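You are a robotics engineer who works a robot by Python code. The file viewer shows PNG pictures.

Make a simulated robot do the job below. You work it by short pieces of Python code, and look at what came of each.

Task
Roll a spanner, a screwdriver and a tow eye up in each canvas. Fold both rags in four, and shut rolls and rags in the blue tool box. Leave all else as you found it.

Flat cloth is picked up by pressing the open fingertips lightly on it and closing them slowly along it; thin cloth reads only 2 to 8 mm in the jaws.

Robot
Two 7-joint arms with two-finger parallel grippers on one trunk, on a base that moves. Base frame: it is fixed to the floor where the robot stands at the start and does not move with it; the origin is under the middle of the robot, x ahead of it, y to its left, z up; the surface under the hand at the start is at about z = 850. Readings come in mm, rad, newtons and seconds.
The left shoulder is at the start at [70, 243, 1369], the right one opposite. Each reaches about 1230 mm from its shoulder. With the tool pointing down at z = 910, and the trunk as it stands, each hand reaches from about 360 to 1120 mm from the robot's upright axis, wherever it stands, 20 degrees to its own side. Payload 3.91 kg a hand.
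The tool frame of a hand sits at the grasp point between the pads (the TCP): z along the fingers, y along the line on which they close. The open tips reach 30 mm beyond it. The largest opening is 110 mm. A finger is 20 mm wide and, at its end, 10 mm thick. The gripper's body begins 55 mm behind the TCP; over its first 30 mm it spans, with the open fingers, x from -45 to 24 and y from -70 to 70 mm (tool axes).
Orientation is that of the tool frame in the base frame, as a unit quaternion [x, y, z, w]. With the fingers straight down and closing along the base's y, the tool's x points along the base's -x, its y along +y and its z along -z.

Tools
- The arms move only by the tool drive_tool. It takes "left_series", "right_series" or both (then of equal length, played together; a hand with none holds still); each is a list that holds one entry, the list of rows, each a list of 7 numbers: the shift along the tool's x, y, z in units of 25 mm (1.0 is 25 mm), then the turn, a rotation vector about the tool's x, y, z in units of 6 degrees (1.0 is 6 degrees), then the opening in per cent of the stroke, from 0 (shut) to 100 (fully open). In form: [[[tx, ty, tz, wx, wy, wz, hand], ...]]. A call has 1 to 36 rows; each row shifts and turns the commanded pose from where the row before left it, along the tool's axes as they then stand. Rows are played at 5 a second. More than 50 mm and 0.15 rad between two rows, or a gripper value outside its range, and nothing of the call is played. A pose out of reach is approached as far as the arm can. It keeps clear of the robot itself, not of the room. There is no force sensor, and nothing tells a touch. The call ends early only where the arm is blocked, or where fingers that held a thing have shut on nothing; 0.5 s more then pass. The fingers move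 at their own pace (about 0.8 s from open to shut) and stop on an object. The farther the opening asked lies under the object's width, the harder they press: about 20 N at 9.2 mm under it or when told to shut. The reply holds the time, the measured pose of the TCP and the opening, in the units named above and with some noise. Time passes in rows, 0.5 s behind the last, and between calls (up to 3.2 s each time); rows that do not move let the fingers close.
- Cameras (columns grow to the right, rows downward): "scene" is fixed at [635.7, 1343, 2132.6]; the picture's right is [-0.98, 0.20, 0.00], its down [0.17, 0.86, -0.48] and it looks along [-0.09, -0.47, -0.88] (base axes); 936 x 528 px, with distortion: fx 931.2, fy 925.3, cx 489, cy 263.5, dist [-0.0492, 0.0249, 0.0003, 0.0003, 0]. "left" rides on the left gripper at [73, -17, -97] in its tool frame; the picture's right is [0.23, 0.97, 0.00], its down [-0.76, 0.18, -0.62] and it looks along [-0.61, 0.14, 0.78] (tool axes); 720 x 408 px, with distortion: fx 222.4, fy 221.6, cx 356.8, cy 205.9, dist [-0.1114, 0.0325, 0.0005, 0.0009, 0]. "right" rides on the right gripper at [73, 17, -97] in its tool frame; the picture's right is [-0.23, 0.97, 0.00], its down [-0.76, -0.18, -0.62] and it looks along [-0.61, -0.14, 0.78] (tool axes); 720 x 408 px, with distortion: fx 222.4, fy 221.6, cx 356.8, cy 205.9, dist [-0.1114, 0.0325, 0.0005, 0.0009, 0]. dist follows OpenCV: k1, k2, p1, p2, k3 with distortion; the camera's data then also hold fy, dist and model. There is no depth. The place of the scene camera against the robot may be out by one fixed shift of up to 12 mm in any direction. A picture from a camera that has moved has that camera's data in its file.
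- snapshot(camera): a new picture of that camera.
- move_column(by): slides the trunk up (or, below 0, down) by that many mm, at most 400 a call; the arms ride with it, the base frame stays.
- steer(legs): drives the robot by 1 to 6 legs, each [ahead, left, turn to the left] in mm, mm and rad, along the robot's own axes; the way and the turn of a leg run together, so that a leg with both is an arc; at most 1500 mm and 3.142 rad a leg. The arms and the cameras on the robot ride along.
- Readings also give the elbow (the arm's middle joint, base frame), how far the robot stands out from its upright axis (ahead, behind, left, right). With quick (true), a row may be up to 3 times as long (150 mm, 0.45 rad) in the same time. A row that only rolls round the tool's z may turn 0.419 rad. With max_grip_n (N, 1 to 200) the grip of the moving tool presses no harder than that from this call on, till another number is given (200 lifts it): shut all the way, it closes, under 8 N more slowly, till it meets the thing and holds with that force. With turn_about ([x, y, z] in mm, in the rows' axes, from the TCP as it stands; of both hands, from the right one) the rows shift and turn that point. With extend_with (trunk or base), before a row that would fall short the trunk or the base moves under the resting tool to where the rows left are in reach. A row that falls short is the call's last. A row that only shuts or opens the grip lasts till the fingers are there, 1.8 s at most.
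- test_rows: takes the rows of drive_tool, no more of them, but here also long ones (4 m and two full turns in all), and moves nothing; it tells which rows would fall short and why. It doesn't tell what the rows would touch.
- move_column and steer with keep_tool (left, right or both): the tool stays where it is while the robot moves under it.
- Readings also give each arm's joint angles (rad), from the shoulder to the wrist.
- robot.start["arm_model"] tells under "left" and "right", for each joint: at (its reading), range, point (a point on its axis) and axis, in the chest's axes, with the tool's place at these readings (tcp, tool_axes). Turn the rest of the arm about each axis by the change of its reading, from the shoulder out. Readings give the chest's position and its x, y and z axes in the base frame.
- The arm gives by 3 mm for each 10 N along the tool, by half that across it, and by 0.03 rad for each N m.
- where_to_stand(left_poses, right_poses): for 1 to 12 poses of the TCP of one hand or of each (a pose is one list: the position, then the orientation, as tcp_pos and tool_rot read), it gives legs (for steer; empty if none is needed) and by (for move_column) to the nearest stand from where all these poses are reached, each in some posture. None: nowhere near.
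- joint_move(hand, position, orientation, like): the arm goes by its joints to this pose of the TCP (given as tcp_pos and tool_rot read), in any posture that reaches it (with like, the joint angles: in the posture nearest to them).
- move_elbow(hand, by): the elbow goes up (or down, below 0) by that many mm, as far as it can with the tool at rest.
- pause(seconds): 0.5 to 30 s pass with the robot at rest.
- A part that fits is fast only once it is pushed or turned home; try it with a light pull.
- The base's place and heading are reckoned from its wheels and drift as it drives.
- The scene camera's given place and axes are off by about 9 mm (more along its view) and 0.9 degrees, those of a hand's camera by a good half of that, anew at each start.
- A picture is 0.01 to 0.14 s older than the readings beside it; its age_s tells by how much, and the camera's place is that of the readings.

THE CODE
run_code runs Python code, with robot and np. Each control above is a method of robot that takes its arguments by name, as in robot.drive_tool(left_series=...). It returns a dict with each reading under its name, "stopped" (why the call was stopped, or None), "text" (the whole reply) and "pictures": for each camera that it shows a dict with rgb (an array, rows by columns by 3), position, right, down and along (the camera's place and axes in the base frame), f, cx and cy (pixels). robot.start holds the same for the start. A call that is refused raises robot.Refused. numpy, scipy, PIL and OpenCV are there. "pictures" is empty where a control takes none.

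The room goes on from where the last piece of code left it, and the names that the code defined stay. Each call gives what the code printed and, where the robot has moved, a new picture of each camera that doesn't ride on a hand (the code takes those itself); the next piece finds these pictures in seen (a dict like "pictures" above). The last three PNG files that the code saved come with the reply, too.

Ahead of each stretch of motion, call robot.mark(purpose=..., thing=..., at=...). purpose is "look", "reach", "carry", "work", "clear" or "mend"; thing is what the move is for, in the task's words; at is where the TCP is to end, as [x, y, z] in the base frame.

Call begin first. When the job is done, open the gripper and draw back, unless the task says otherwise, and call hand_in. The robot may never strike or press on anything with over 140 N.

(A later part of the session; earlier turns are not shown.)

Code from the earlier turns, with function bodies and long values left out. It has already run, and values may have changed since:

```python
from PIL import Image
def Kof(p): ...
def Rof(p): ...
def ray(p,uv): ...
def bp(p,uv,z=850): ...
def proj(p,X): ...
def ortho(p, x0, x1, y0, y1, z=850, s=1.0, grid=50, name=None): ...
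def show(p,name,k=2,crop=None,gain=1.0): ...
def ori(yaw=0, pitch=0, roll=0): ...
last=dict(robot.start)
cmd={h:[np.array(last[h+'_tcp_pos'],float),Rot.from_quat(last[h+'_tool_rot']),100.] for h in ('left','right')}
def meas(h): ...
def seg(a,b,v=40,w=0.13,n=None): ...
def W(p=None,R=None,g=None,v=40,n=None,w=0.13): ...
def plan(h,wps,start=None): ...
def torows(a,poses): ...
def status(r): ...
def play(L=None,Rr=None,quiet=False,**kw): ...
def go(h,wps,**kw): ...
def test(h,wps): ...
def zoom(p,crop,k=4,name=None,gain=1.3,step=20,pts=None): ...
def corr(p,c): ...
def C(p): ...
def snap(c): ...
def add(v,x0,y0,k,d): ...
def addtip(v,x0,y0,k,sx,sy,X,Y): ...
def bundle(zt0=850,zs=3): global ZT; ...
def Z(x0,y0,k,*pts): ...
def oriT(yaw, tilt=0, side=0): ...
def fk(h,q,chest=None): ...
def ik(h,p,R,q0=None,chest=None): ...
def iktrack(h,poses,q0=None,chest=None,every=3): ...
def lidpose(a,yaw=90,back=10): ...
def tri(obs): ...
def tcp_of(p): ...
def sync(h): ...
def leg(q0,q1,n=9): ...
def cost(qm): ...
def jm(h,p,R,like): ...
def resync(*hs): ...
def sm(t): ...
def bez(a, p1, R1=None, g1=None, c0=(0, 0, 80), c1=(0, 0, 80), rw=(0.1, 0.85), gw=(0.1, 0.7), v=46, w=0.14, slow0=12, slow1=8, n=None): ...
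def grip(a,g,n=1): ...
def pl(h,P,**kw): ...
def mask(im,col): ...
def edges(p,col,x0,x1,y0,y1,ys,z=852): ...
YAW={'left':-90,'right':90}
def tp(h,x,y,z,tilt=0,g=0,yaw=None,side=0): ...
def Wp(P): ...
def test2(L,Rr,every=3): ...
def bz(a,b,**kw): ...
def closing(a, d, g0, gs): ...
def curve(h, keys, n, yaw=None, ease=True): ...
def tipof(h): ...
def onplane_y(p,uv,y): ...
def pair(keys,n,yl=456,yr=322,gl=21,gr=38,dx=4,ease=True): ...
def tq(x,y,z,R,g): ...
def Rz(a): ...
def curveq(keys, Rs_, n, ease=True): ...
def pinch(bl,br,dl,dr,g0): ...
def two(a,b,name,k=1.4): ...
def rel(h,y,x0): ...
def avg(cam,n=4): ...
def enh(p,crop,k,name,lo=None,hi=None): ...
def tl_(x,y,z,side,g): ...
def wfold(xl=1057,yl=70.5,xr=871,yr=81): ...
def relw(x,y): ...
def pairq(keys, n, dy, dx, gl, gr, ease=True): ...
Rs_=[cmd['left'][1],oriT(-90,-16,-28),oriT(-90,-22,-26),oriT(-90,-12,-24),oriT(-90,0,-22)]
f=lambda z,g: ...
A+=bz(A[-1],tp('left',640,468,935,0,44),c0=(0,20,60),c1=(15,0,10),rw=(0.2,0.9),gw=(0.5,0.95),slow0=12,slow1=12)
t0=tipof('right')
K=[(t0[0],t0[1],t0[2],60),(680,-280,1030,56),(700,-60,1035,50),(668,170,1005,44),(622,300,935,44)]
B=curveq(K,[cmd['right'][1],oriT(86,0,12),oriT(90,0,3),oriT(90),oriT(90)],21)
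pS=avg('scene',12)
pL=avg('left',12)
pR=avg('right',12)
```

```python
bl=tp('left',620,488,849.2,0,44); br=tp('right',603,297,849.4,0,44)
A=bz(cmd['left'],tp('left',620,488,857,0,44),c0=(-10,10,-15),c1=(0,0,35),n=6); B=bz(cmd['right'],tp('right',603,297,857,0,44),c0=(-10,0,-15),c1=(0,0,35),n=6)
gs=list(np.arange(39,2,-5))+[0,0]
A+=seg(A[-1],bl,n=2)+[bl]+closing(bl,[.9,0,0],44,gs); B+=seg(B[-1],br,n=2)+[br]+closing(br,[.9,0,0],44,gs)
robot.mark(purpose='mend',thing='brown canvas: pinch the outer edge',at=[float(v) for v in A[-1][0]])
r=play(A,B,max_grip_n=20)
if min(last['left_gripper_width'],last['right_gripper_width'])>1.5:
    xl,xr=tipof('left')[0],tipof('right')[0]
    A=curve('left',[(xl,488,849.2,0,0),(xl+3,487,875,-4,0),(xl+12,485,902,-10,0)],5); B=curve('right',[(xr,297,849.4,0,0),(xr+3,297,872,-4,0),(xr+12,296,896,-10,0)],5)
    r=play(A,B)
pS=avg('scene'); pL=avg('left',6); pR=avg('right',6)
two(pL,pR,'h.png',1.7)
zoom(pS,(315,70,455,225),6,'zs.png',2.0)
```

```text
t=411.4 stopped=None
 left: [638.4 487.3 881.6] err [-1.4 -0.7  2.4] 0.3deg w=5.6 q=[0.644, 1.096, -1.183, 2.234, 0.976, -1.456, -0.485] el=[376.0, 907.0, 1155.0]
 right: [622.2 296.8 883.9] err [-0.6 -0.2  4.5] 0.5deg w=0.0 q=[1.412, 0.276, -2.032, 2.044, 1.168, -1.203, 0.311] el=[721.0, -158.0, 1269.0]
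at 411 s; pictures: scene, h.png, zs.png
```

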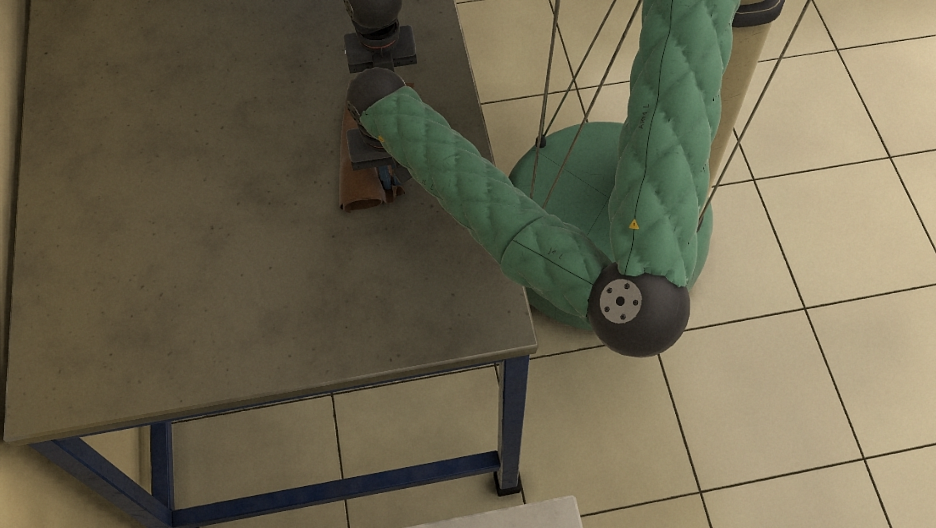

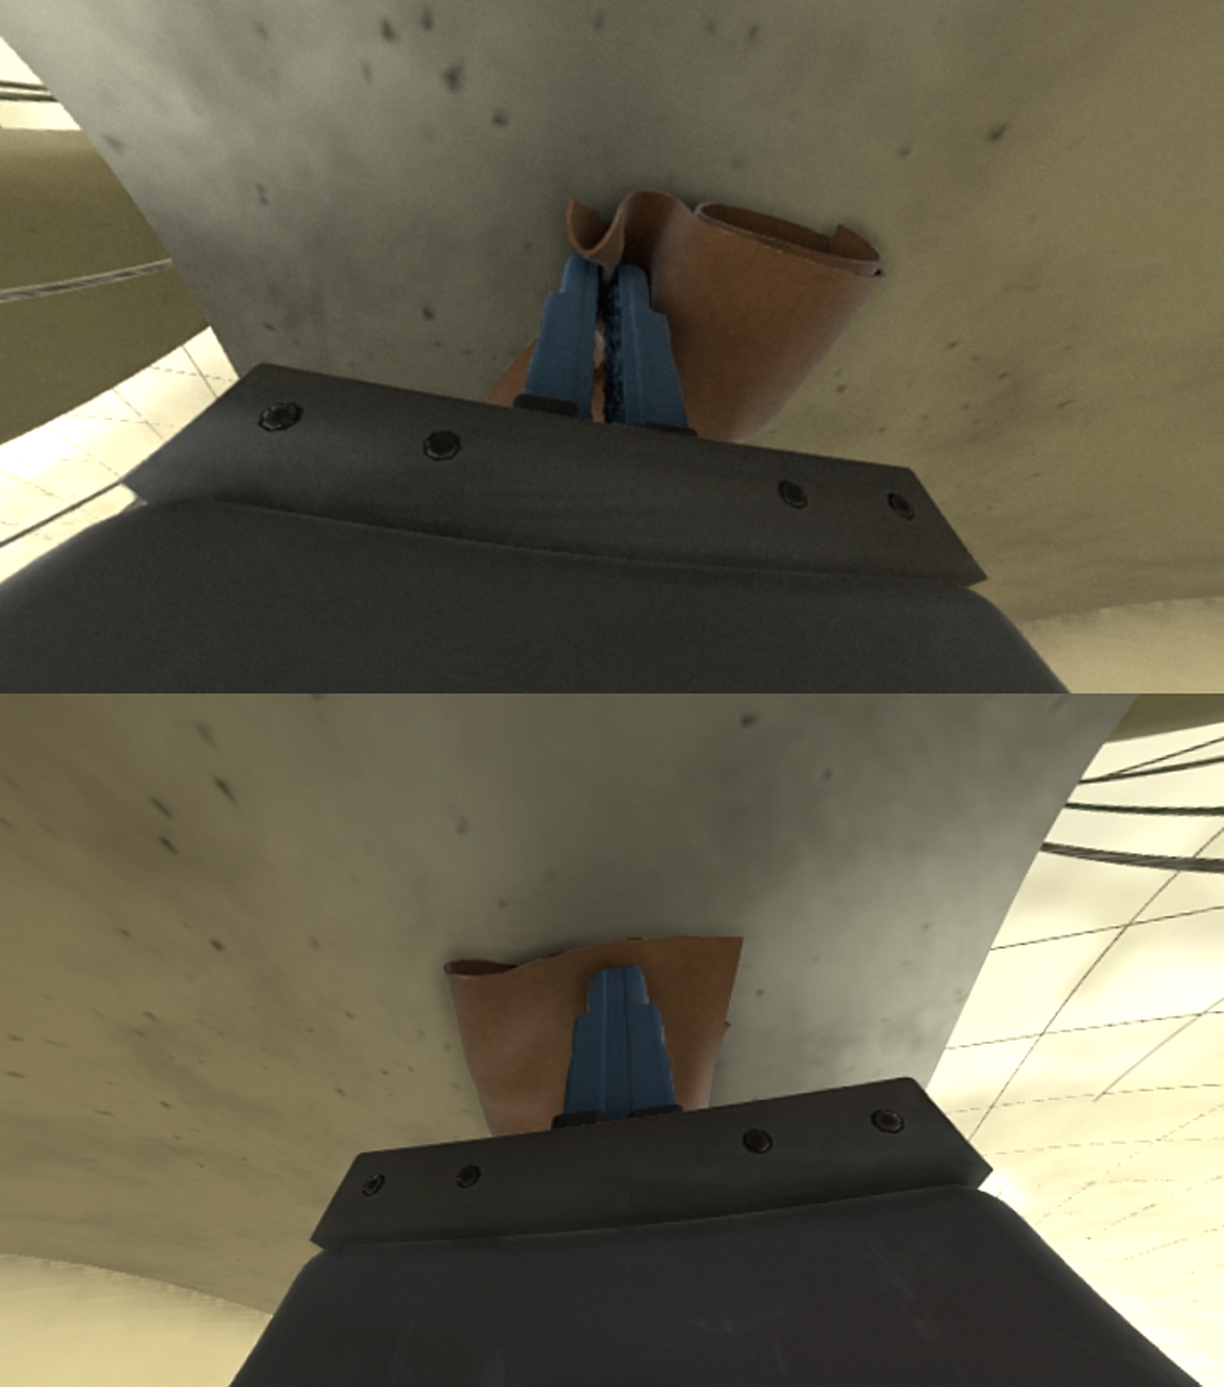

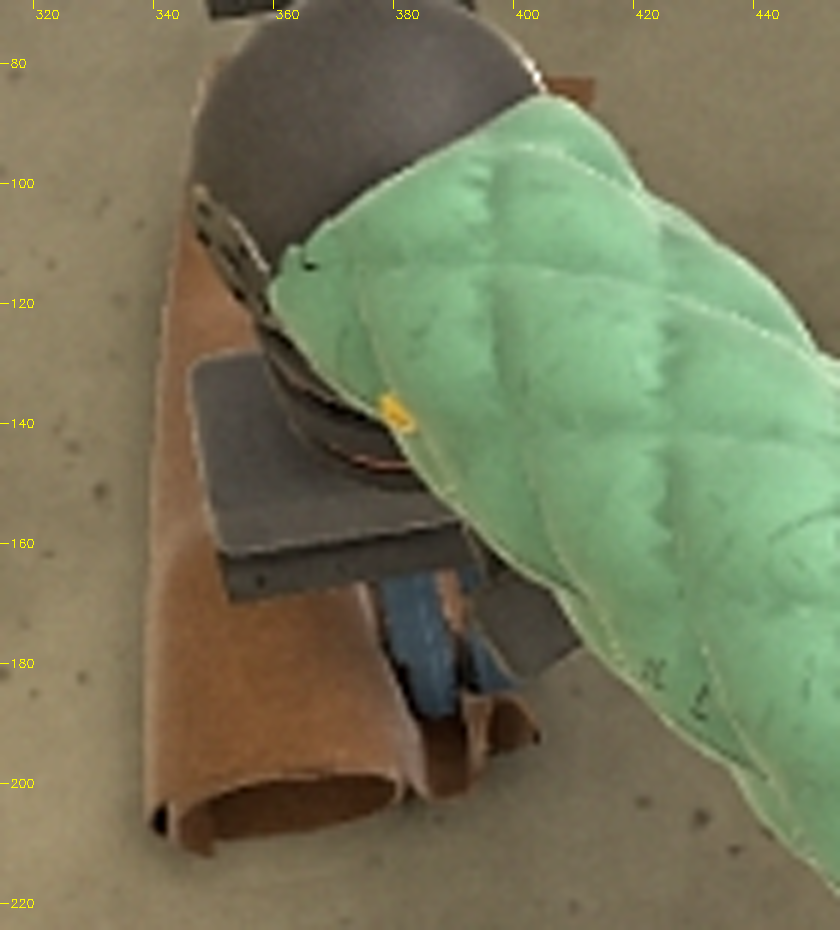

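```python
Rt=oriT(90,3,0)
b=tq(604,292,850.2,Rt,48)
B=[tp('right',622,297,856,0,6),tq(612,294,859,oriT(90,2,0),30),tq(604,292,858,Rt,48),tq(604,292,854,Rt,48),b,b]
B+=closing(b,[.95,0,0.0],48,list(np.arange(43,2,-5))+[0,0])
robot.mark(purpose='mend',thing='brown canvas: pinch the outer edge again',at=[float(v) for v in B[-1][0]])
r=pl('right',B,max_grip_n=20)
pR=avg('right',6)
zoom(pR,(230,90,480,260),5,'zr.png',2.0)
```

```text
t=414.8 stopped=None
 left: [638.9 487.3 881.6] err [-0.9 -0.7  2.4] 0.2deg w=5.6 q=[0.644, 1.096, -1.183, 2.234, 0.974, -1.454, -0.485] el=[376.0, 908.0, 1155.0]
 right: [624.4 291.8 883.7] err [-0.8 -0.2  3.5] 0.2deg w=8.8 q=[1.419, 0.278, -2.046, 2.059, 1.115, -1.215, 0.347] el=[721.0, -159.0, 1272.0]
at 415 s; pictures: scene, zr.png
```

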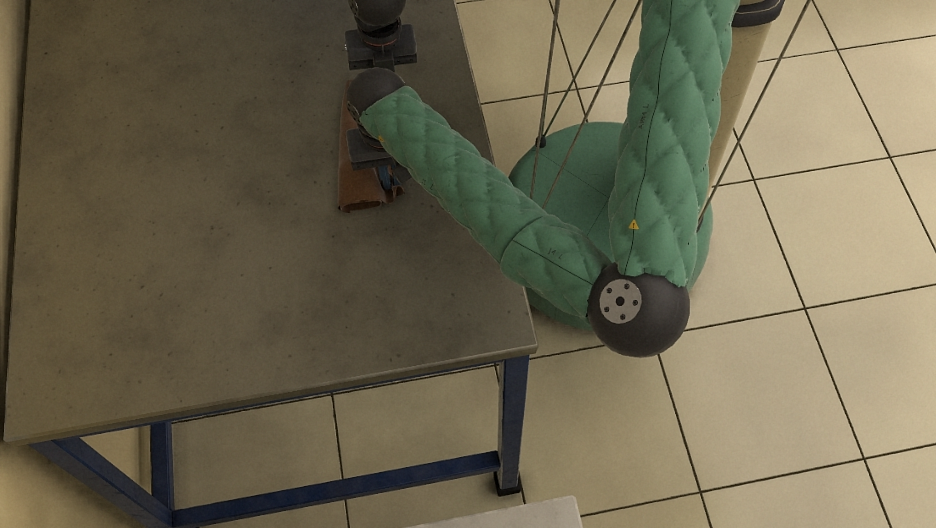

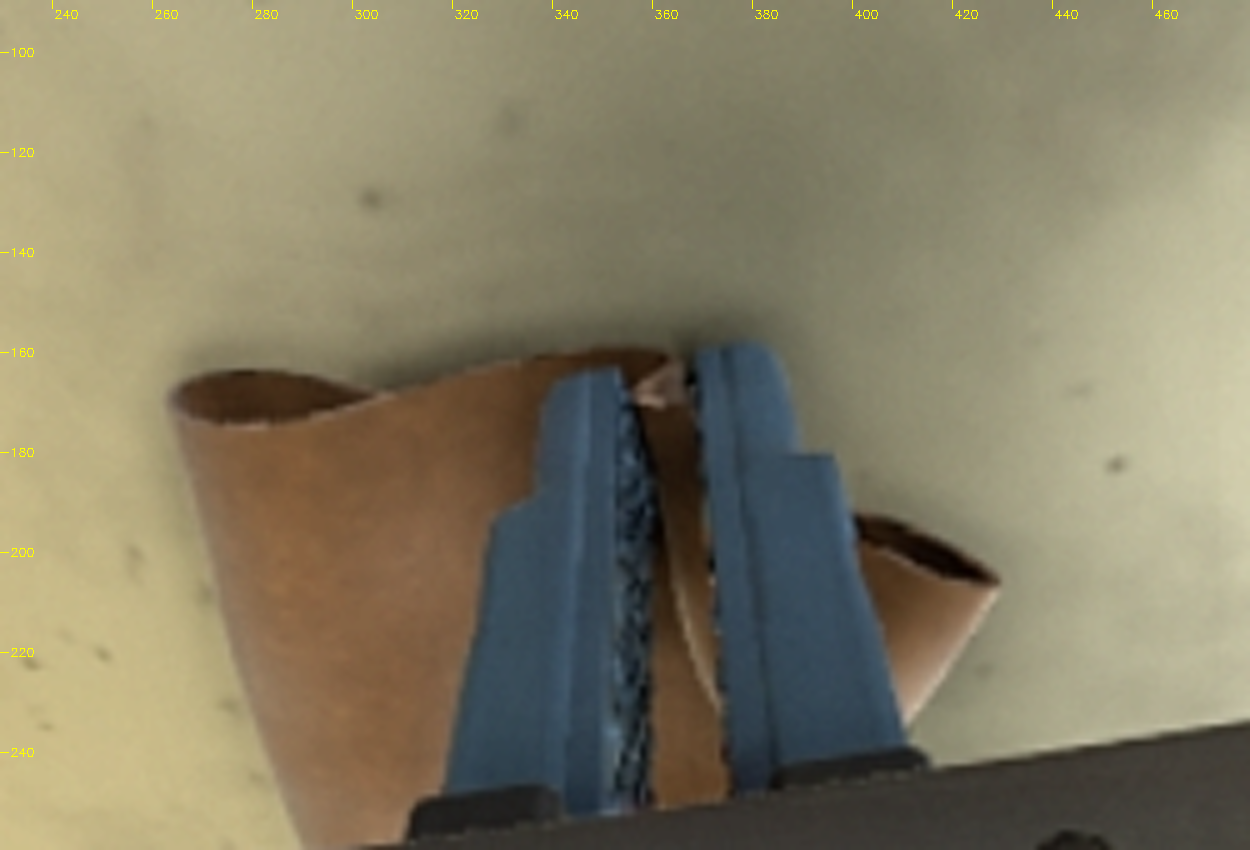

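```python
tl=tipof('left'); tr=tipof('right')
A=curve('left',[(tl[0],488,tl[2],0,0),(644,485,898,-4,0),(672,478,945,-11,0),(722,471,966,-19,0),(780,468,946,-27,0),(826,470,902,-35,0),(852,472,868,-40,0)],18)
B=curve('right',[(tr[0],292,tr[2],3,0),(630,290,890,-3,0),(660,285,922,-11,0),(706,280,932,-19,0),(762,277,917,-27,0),(812,276,889,-35,0),(846,276,868,-40,0)],18)
if test2(A,B,2):
    robot.mark(purpose='mend',thing='brown canvas: open it',at=[float(v) for v in A[-1][0]])
    r=play(A,B)
    pS=avg('scene'); pL=avg('left',6); pR=avg('right',6)
    two(pL,pR,'h.png',1.5)
    o=ortho(pS,520,950,200,580,z=853,s=2.4,grid=20)
    Image.fromarray(np.clip(o*2.0,0,255).astype(np.uint8)).save('o.png')
```

```text
every row is in reach
t=419.5 stopped=None
 left: [870.8 470.5 890.4] err [-0.5 -1.5 -0.6] 0.4deg w=2.5 q=[1.15, 0.695, -1.522, 1.396, 1.73, -1.82, -0.846] el=[600.0, 760.0, 1191.0]
 right: [865.2 275.7 892.9] err [-0.1 -0.3  1.9] 0.2deg w=8.5 q=[1.326, 0.206, -1.822, 1.218, 2.028, -1.578, -0.609] el=[719.0, -118.0, 1230.0]
at 420 s; pictures: scene, h.png, o.png
```

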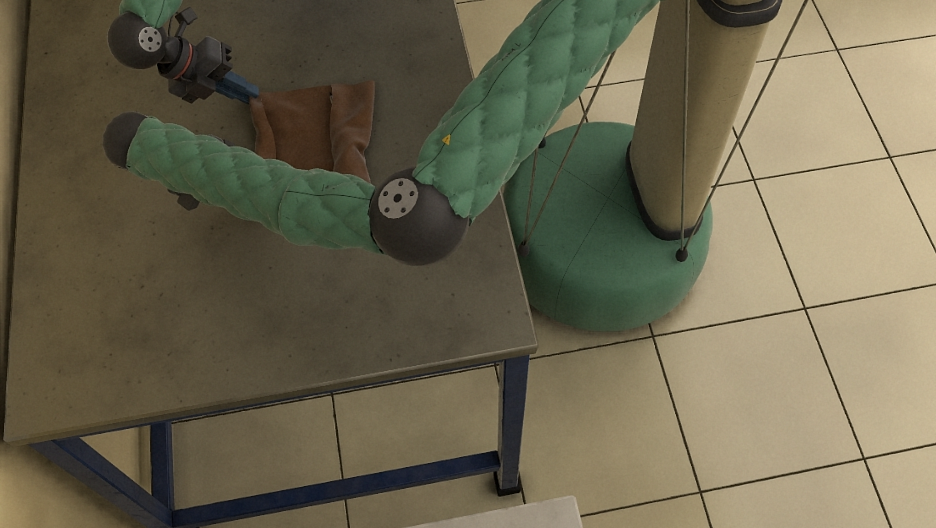

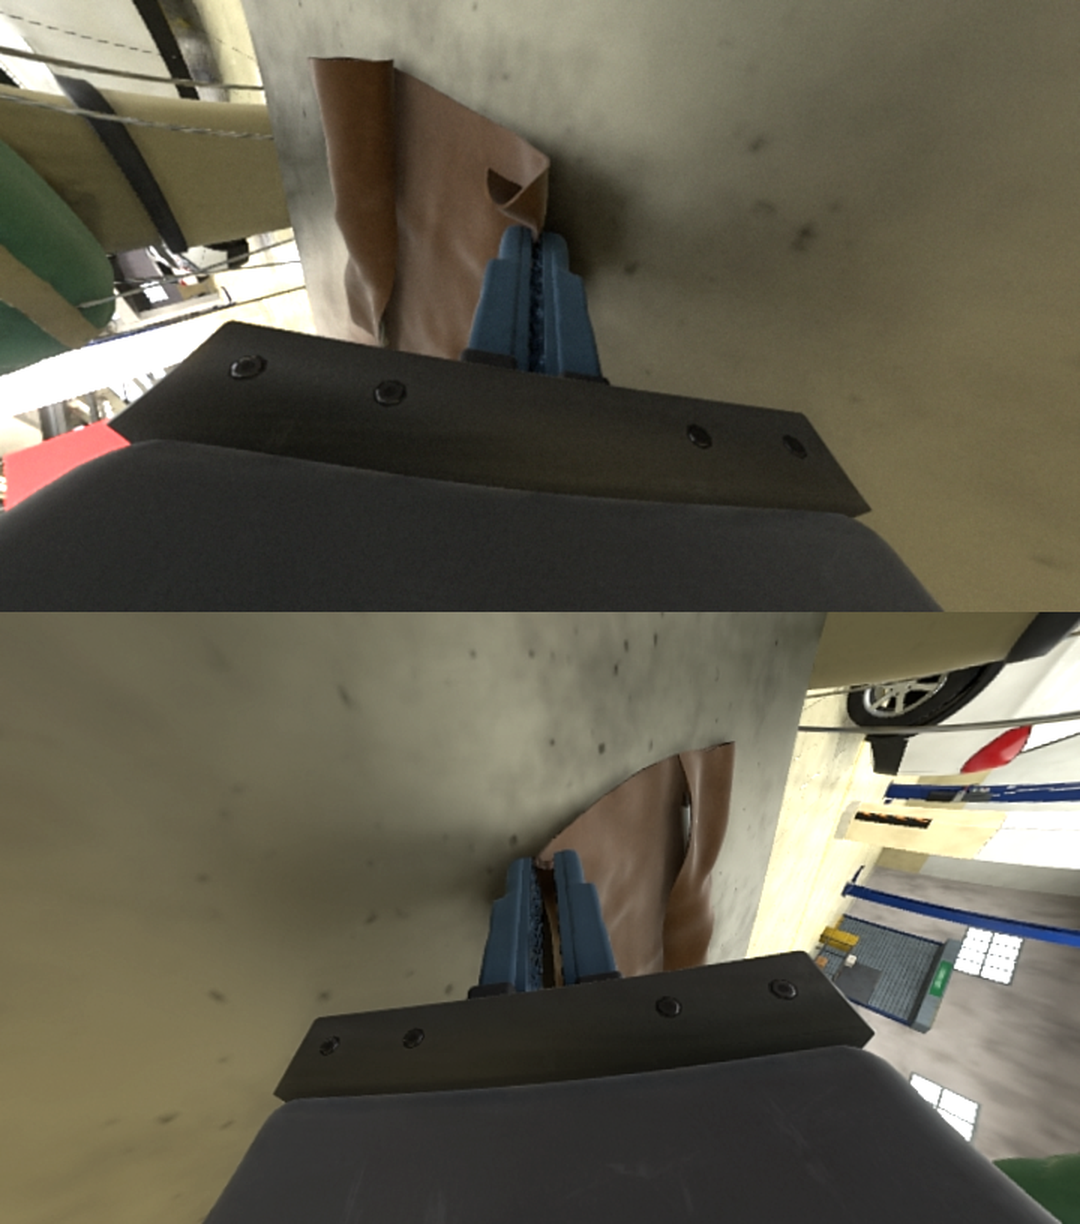

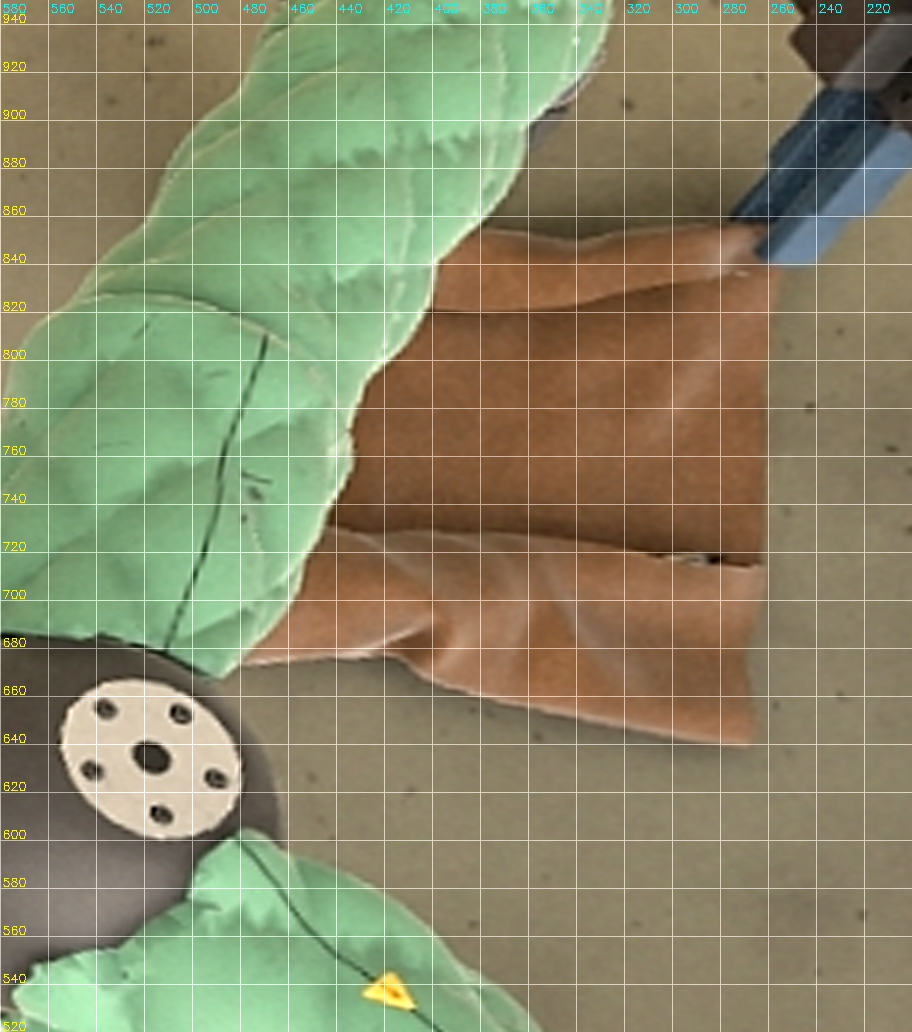

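```python
def rel2(h,x,y,x1,y1):
    P=[tp(h,x,y,868,-40,12),tp(h,x-1,y,869.5,-40,24),tp(h,x+2,y,870,-40,26)]
    P+=curve(h,[(x+2,y,870,-40,26),(x+34,y,870,-36,24),(x+52,y,888,-28,26),(x+20,(y+y1)/2,926,-16,34),(x-60,y1,930,-6,44),(x1,y1,910,0,46)],14)
    return P
A=rel2('left',852,472,712,500); B=rel2('right',846,276,698,280)
if test2(A,B,2):
    robot.mark(purpose='mend',thing='brown canvas: inner flap',at=[float(v) for v in A[-1][0]])
    r=play(A,B)
    pS=avg('scene'); pL=avg('left',6); pR=avg('right',6)
    two(pL,pR,'h.png',1.7)
    a=ortho(pL,600,920,400,570,z=853,s=2.4,grid=20); b=ortho(pR,600,920,220,390,z=853,s=2.4,grid=20); c=ortho(pS,600,920,230,560,z=853,s=2.4,grid=20)
    Image.fromarray(np.clip(np.hstack([a,b,c])*2.0,0,255).astype(np.uint8)).save('o.png')
```

```text
every row is in reach
t=423.8 stopped=None
 left: [710.9 499.2 939.6] err [-1.1 -0.8 -0.4] 0.2deg w=45.4 q=[1.094, 1.112, -1.52, 2.162, 1.173, -1.377, -0.485] el=[442.0, 910.0, 1244.0]
 right: [697.4 279.6 942. ] err [-0.6 -0.4  2. ] 0.4deg w=45.2 q=[1.525, 0.33, -1.993, 1.998, 1.325, -1.19, 0.161] el=[722.0, -186.0, 1329.0]
at 424 s; pictures: scene, h.png, o.png
```

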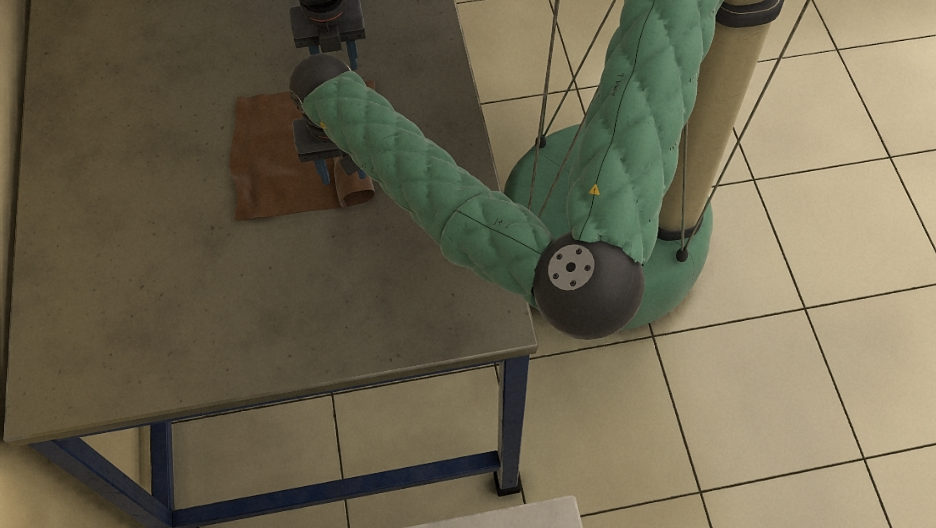

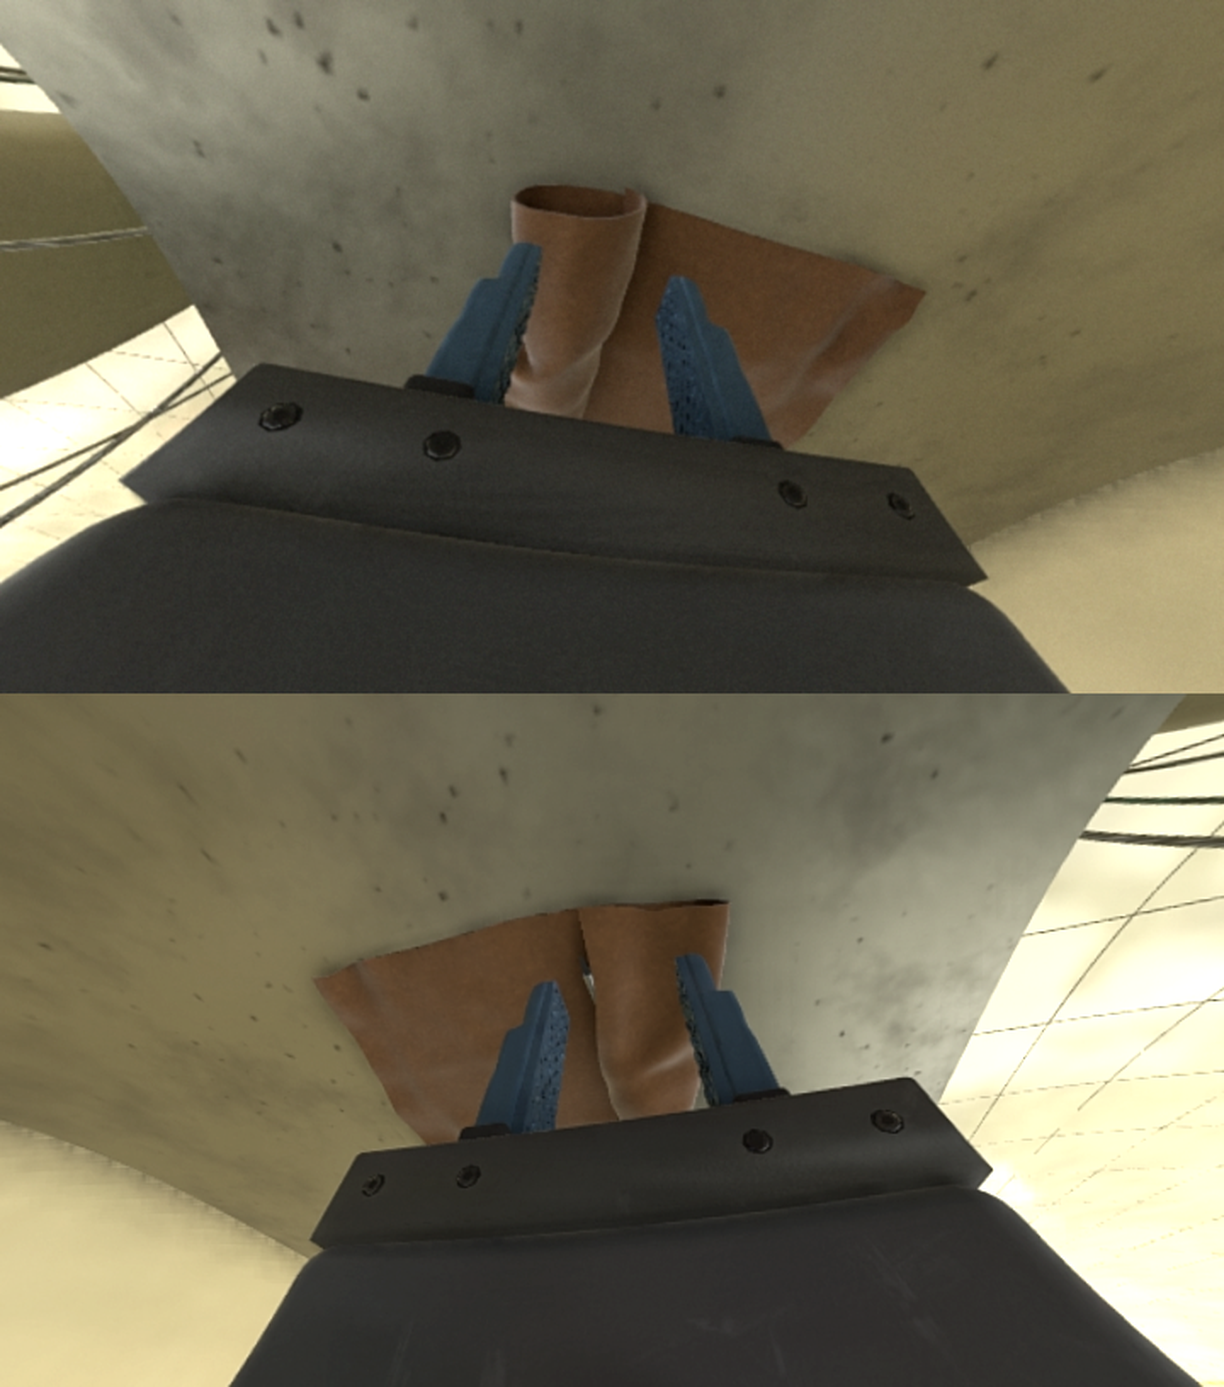

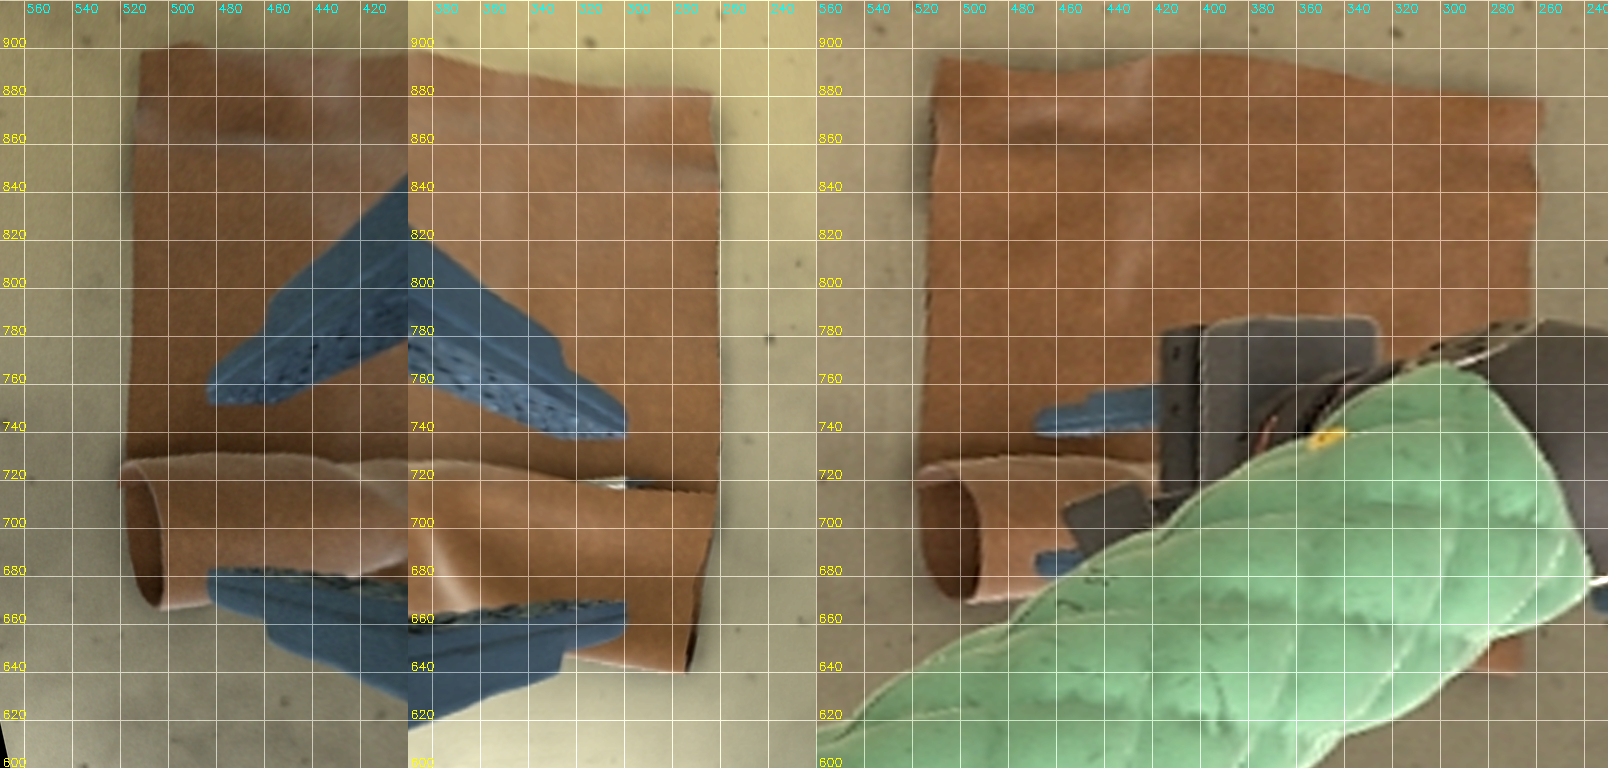

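```python
def spread(h,x,y,z,t=-0.6):
    b=tp(h,x,y,z,t,0); m=tp(h,x,y,z+7,t,0)
    P=bz(cmd[h],m,c0=(12,0,-5),c1=(0,0,35),gw=(0,0.5),n=6)+seg(m,b,n=2)+[b]
    d=b[1].apply([0,1,0]); u=d if d[0]<0 else -d
    for g in [6,13,21,30,40,50,60,70,80,90,100,109,109]: P.append([b[0]+u*g/2,b[1],g/1.1])
    return P
A=spread('left',745,498,850.6); B=spread('right',731,270,849.6)
if test2(A,B,3):
    robot.mark(purpose='mend',thing='brown canvas: roll the inner flap open',at=[float(v) for v in A[-1][0]])
    r=play(A,B)
    pS=avg('scene'); pL=avg('left',6); pR=avg('right',6)
    two(pL,pR,'h.png',1.7)
```

```text
every row is in reach
t=428.5 stopped=None
 left: [691.1 496.6 882. ] err [ 0.3 -1.4  0.8] 0.4deg w=108.9 q=[1.021, 1.094, -1.562, 2.138, 1.084, -1.312, -0.466] el=[438.0, 906.0, 1223.0]
 right: [677.3 268.9 882.2] err [ 0.5 -1.1  2. ] 0.4deg w=108.9 q=[1.445, 0.33, -2.039, 1.983, 1.229, -1.162, 0.185] el=[716.0, -186.0, 1287.0]
at 429 s; pictures: scene, h.png
```

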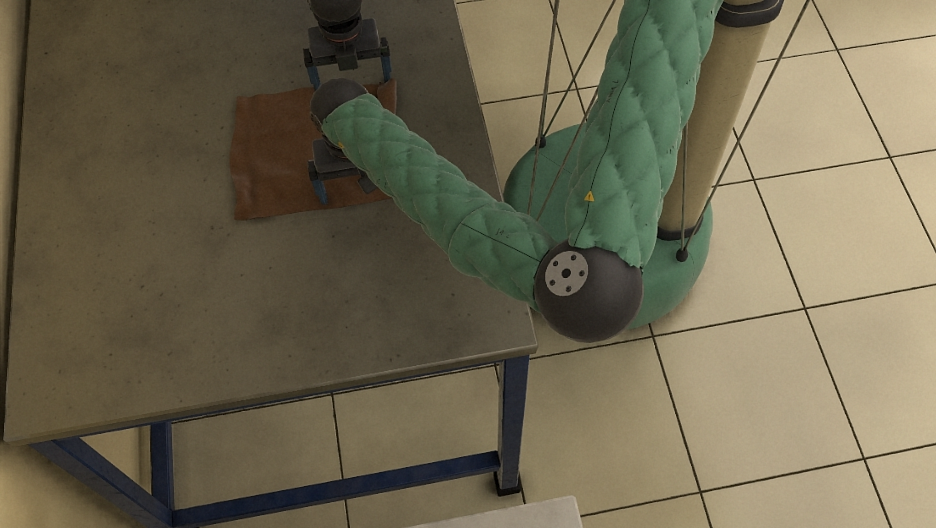

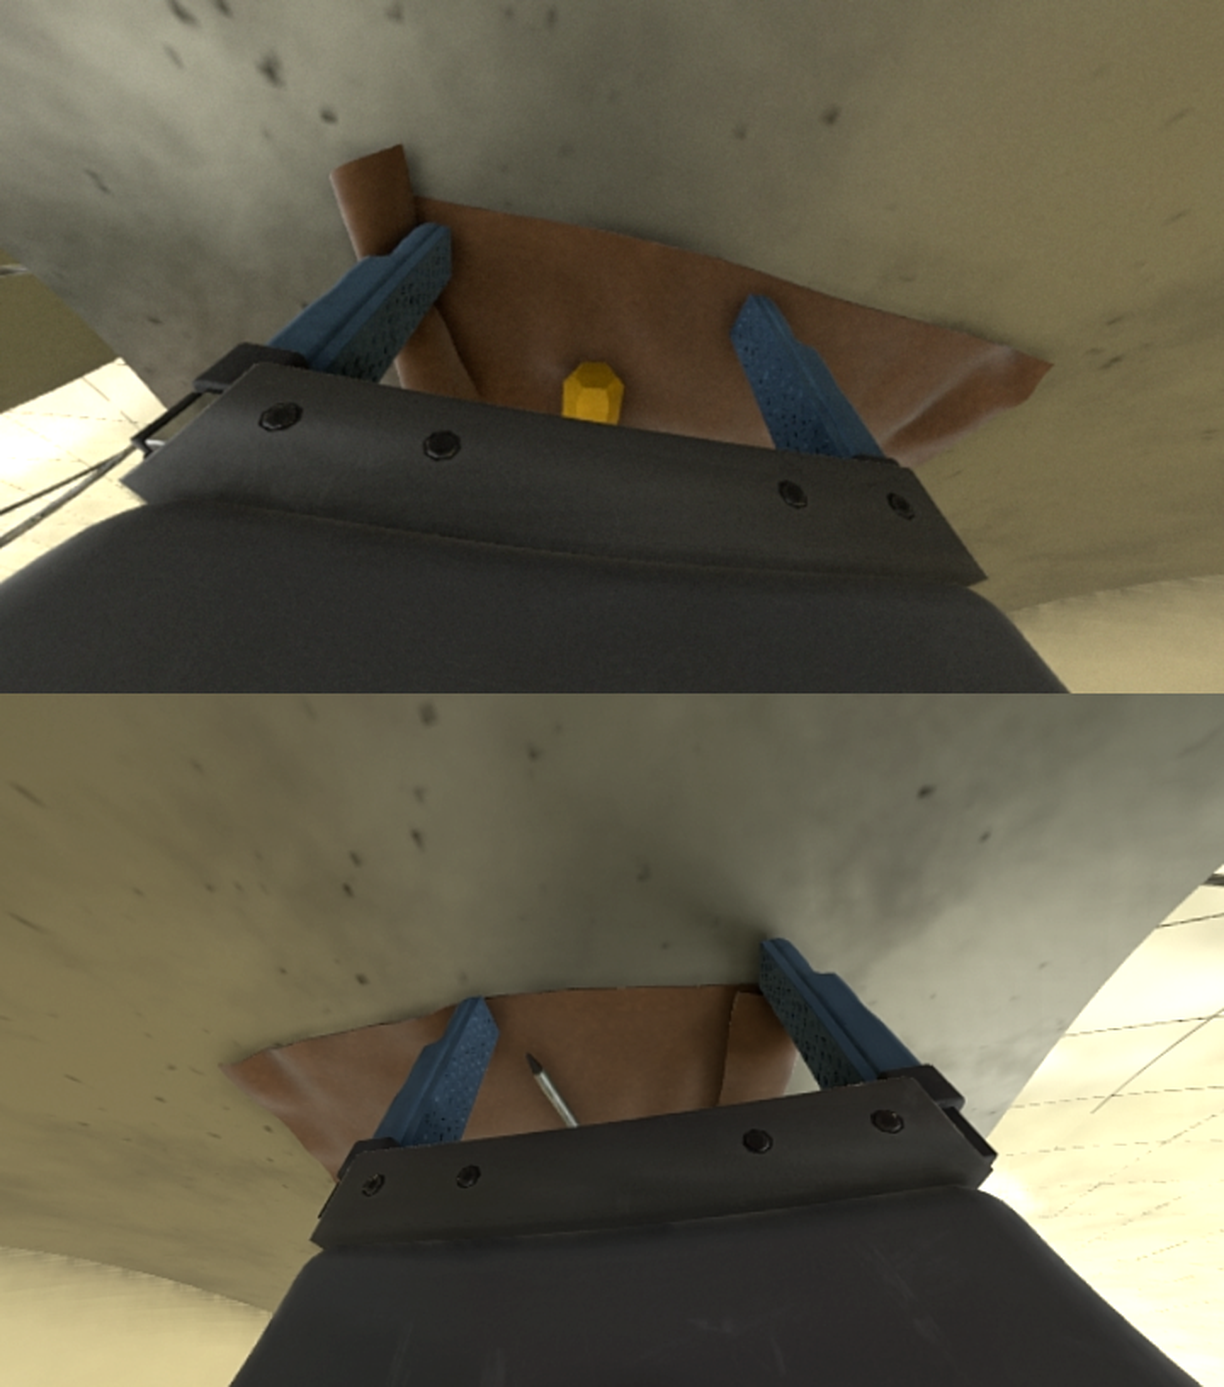

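```python
import linecache
print(YAW)
pS=avg('scene',3); pL=avg('left',3); pR=avg('right',3)
two(pL,pR,'a.png')
ortho(pS,480,950,150,620,z=852,s=2,grid=50,name='b.png')
Image.fromarray(pS['rgb'].astype(np.uint8)).resize((1404,792),Image.LANCZOS).save('c.png')
```

```text
{'left': -90, 'right': 90}
at 429 s; pictures: a.png, b.png, c.png
```

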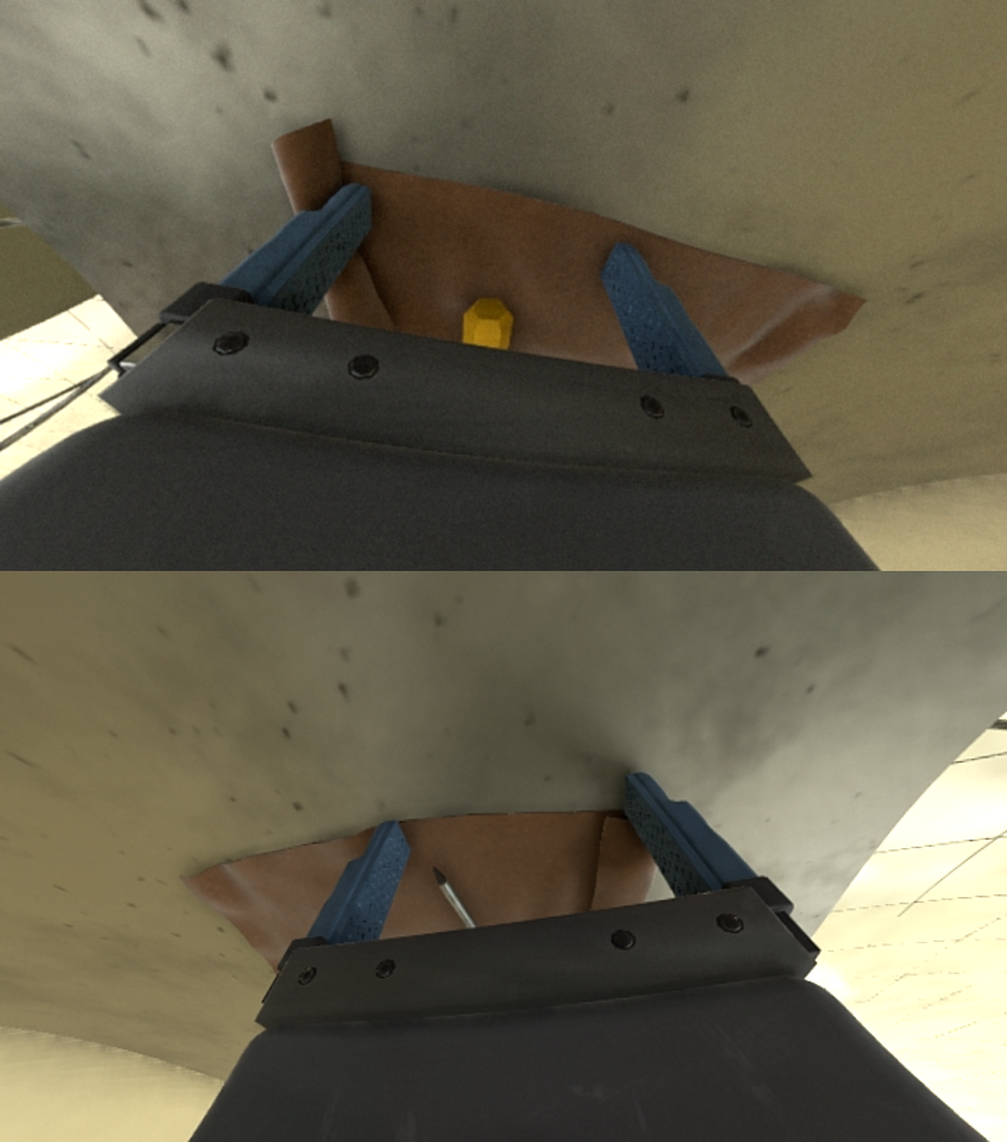

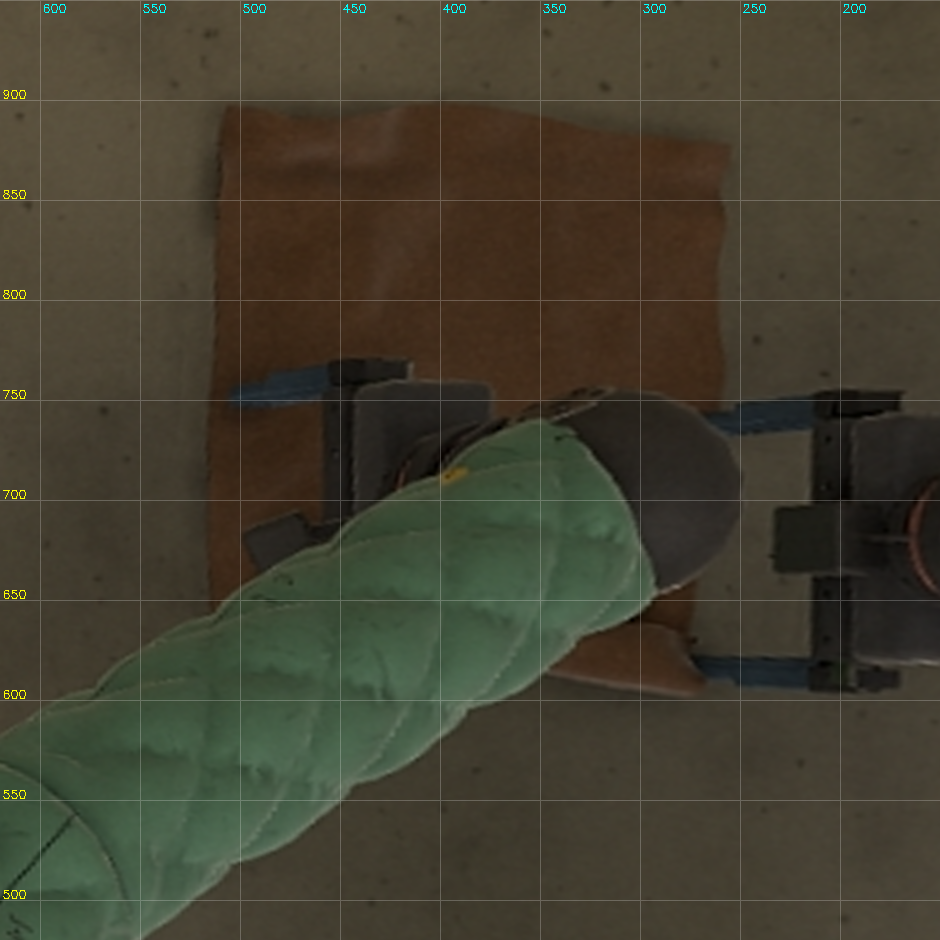

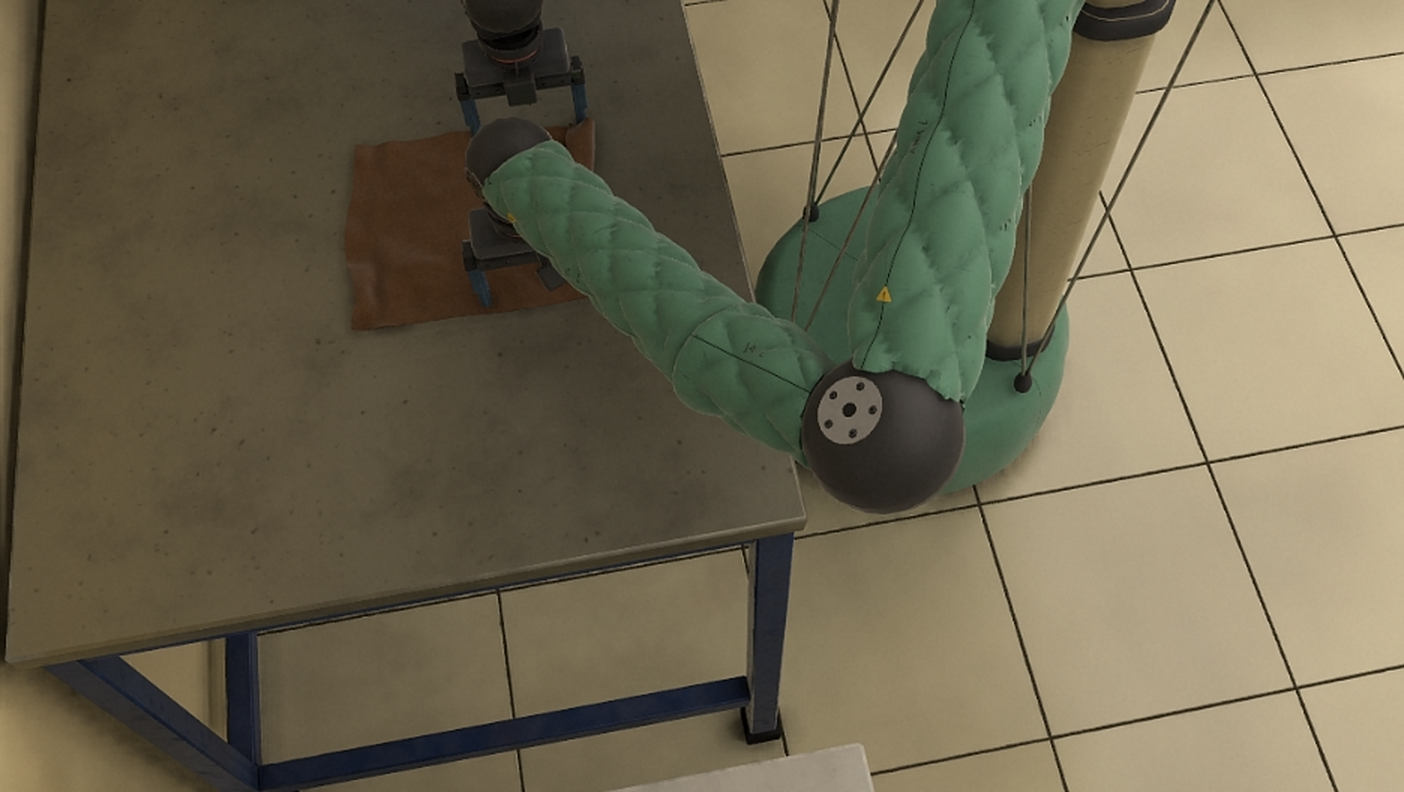

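```python
ks=sorted([int(k[4:]) for k in linecache.cache if k.startswith('code') and k[4:].isdigit()])
print(ks[-1])
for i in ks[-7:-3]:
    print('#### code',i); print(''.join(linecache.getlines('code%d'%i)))
a=ortho(pL,560,800,420,560,z=854,s=4,grid=20); b=ortho(pR,560,800,220,360,z=854,s=4,grid=20)
Image.fromarray(np.clip(np.hstack([a*1.6,b*1.3]),0,255).astype(np.uint8)).save('c.png')
print(meas('left'),meas('right'))
```

```text
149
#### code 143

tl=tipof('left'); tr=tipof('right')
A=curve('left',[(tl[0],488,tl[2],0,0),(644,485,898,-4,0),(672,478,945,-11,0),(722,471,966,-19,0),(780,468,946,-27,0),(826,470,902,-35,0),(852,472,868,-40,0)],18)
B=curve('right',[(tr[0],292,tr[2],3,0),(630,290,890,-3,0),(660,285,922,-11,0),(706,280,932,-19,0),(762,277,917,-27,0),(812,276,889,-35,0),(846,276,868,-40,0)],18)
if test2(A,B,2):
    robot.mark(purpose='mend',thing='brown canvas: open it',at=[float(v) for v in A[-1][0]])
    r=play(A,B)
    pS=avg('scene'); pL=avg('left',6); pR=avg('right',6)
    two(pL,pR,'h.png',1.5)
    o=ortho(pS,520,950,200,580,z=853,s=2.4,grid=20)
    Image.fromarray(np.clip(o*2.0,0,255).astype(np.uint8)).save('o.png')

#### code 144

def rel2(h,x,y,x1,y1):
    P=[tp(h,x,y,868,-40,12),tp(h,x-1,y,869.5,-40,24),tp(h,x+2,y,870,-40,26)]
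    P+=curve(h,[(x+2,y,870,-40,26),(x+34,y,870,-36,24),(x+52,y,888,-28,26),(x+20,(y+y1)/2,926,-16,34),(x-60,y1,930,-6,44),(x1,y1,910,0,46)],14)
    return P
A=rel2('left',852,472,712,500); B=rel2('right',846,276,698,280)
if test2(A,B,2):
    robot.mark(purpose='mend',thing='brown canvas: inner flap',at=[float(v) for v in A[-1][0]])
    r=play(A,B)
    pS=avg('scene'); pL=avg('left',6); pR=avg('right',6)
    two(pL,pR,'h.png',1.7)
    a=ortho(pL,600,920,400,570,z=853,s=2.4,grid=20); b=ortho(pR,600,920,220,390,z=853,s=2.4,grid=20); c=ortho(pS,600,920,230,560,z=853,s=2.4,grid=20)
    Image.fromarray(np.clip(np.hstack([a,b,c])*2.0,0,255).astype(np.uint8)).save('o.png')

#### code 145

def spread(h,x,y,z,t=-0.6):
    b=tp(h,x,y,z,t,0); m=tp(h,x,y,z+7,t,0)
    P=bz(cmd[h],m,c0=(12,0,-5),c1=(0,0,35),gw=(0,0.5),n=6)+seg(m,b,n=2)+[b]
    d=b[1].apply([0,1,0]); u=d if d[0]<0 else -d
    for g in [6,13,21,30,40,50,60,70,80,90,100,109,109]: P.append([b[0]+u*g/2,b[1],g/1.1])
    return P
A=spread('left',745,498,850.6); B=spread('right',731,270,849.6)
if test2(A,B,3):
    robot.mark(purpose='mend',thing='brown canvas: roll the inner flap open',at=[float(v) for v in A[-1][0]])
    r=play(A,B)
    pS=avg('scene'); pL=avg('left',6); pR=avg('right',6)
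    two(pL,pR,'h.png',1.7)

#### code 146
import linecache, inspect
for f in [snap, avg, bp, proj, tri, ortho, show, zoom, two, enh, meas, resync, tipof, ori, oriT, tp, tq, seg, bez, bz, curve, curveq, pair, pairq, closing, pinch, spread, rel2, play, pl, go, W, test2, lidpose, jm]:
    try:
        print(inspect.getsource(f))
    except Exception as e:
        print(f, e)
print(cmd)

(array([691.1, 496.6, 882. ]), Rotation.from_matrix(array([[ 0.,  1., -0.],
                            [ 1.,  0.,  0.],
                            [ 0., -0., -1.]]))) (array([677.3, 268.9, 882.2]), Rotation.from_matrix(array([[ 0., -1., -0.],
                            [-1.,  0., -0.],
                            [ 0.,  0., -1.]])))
at 429 s; pictures: c.png
```

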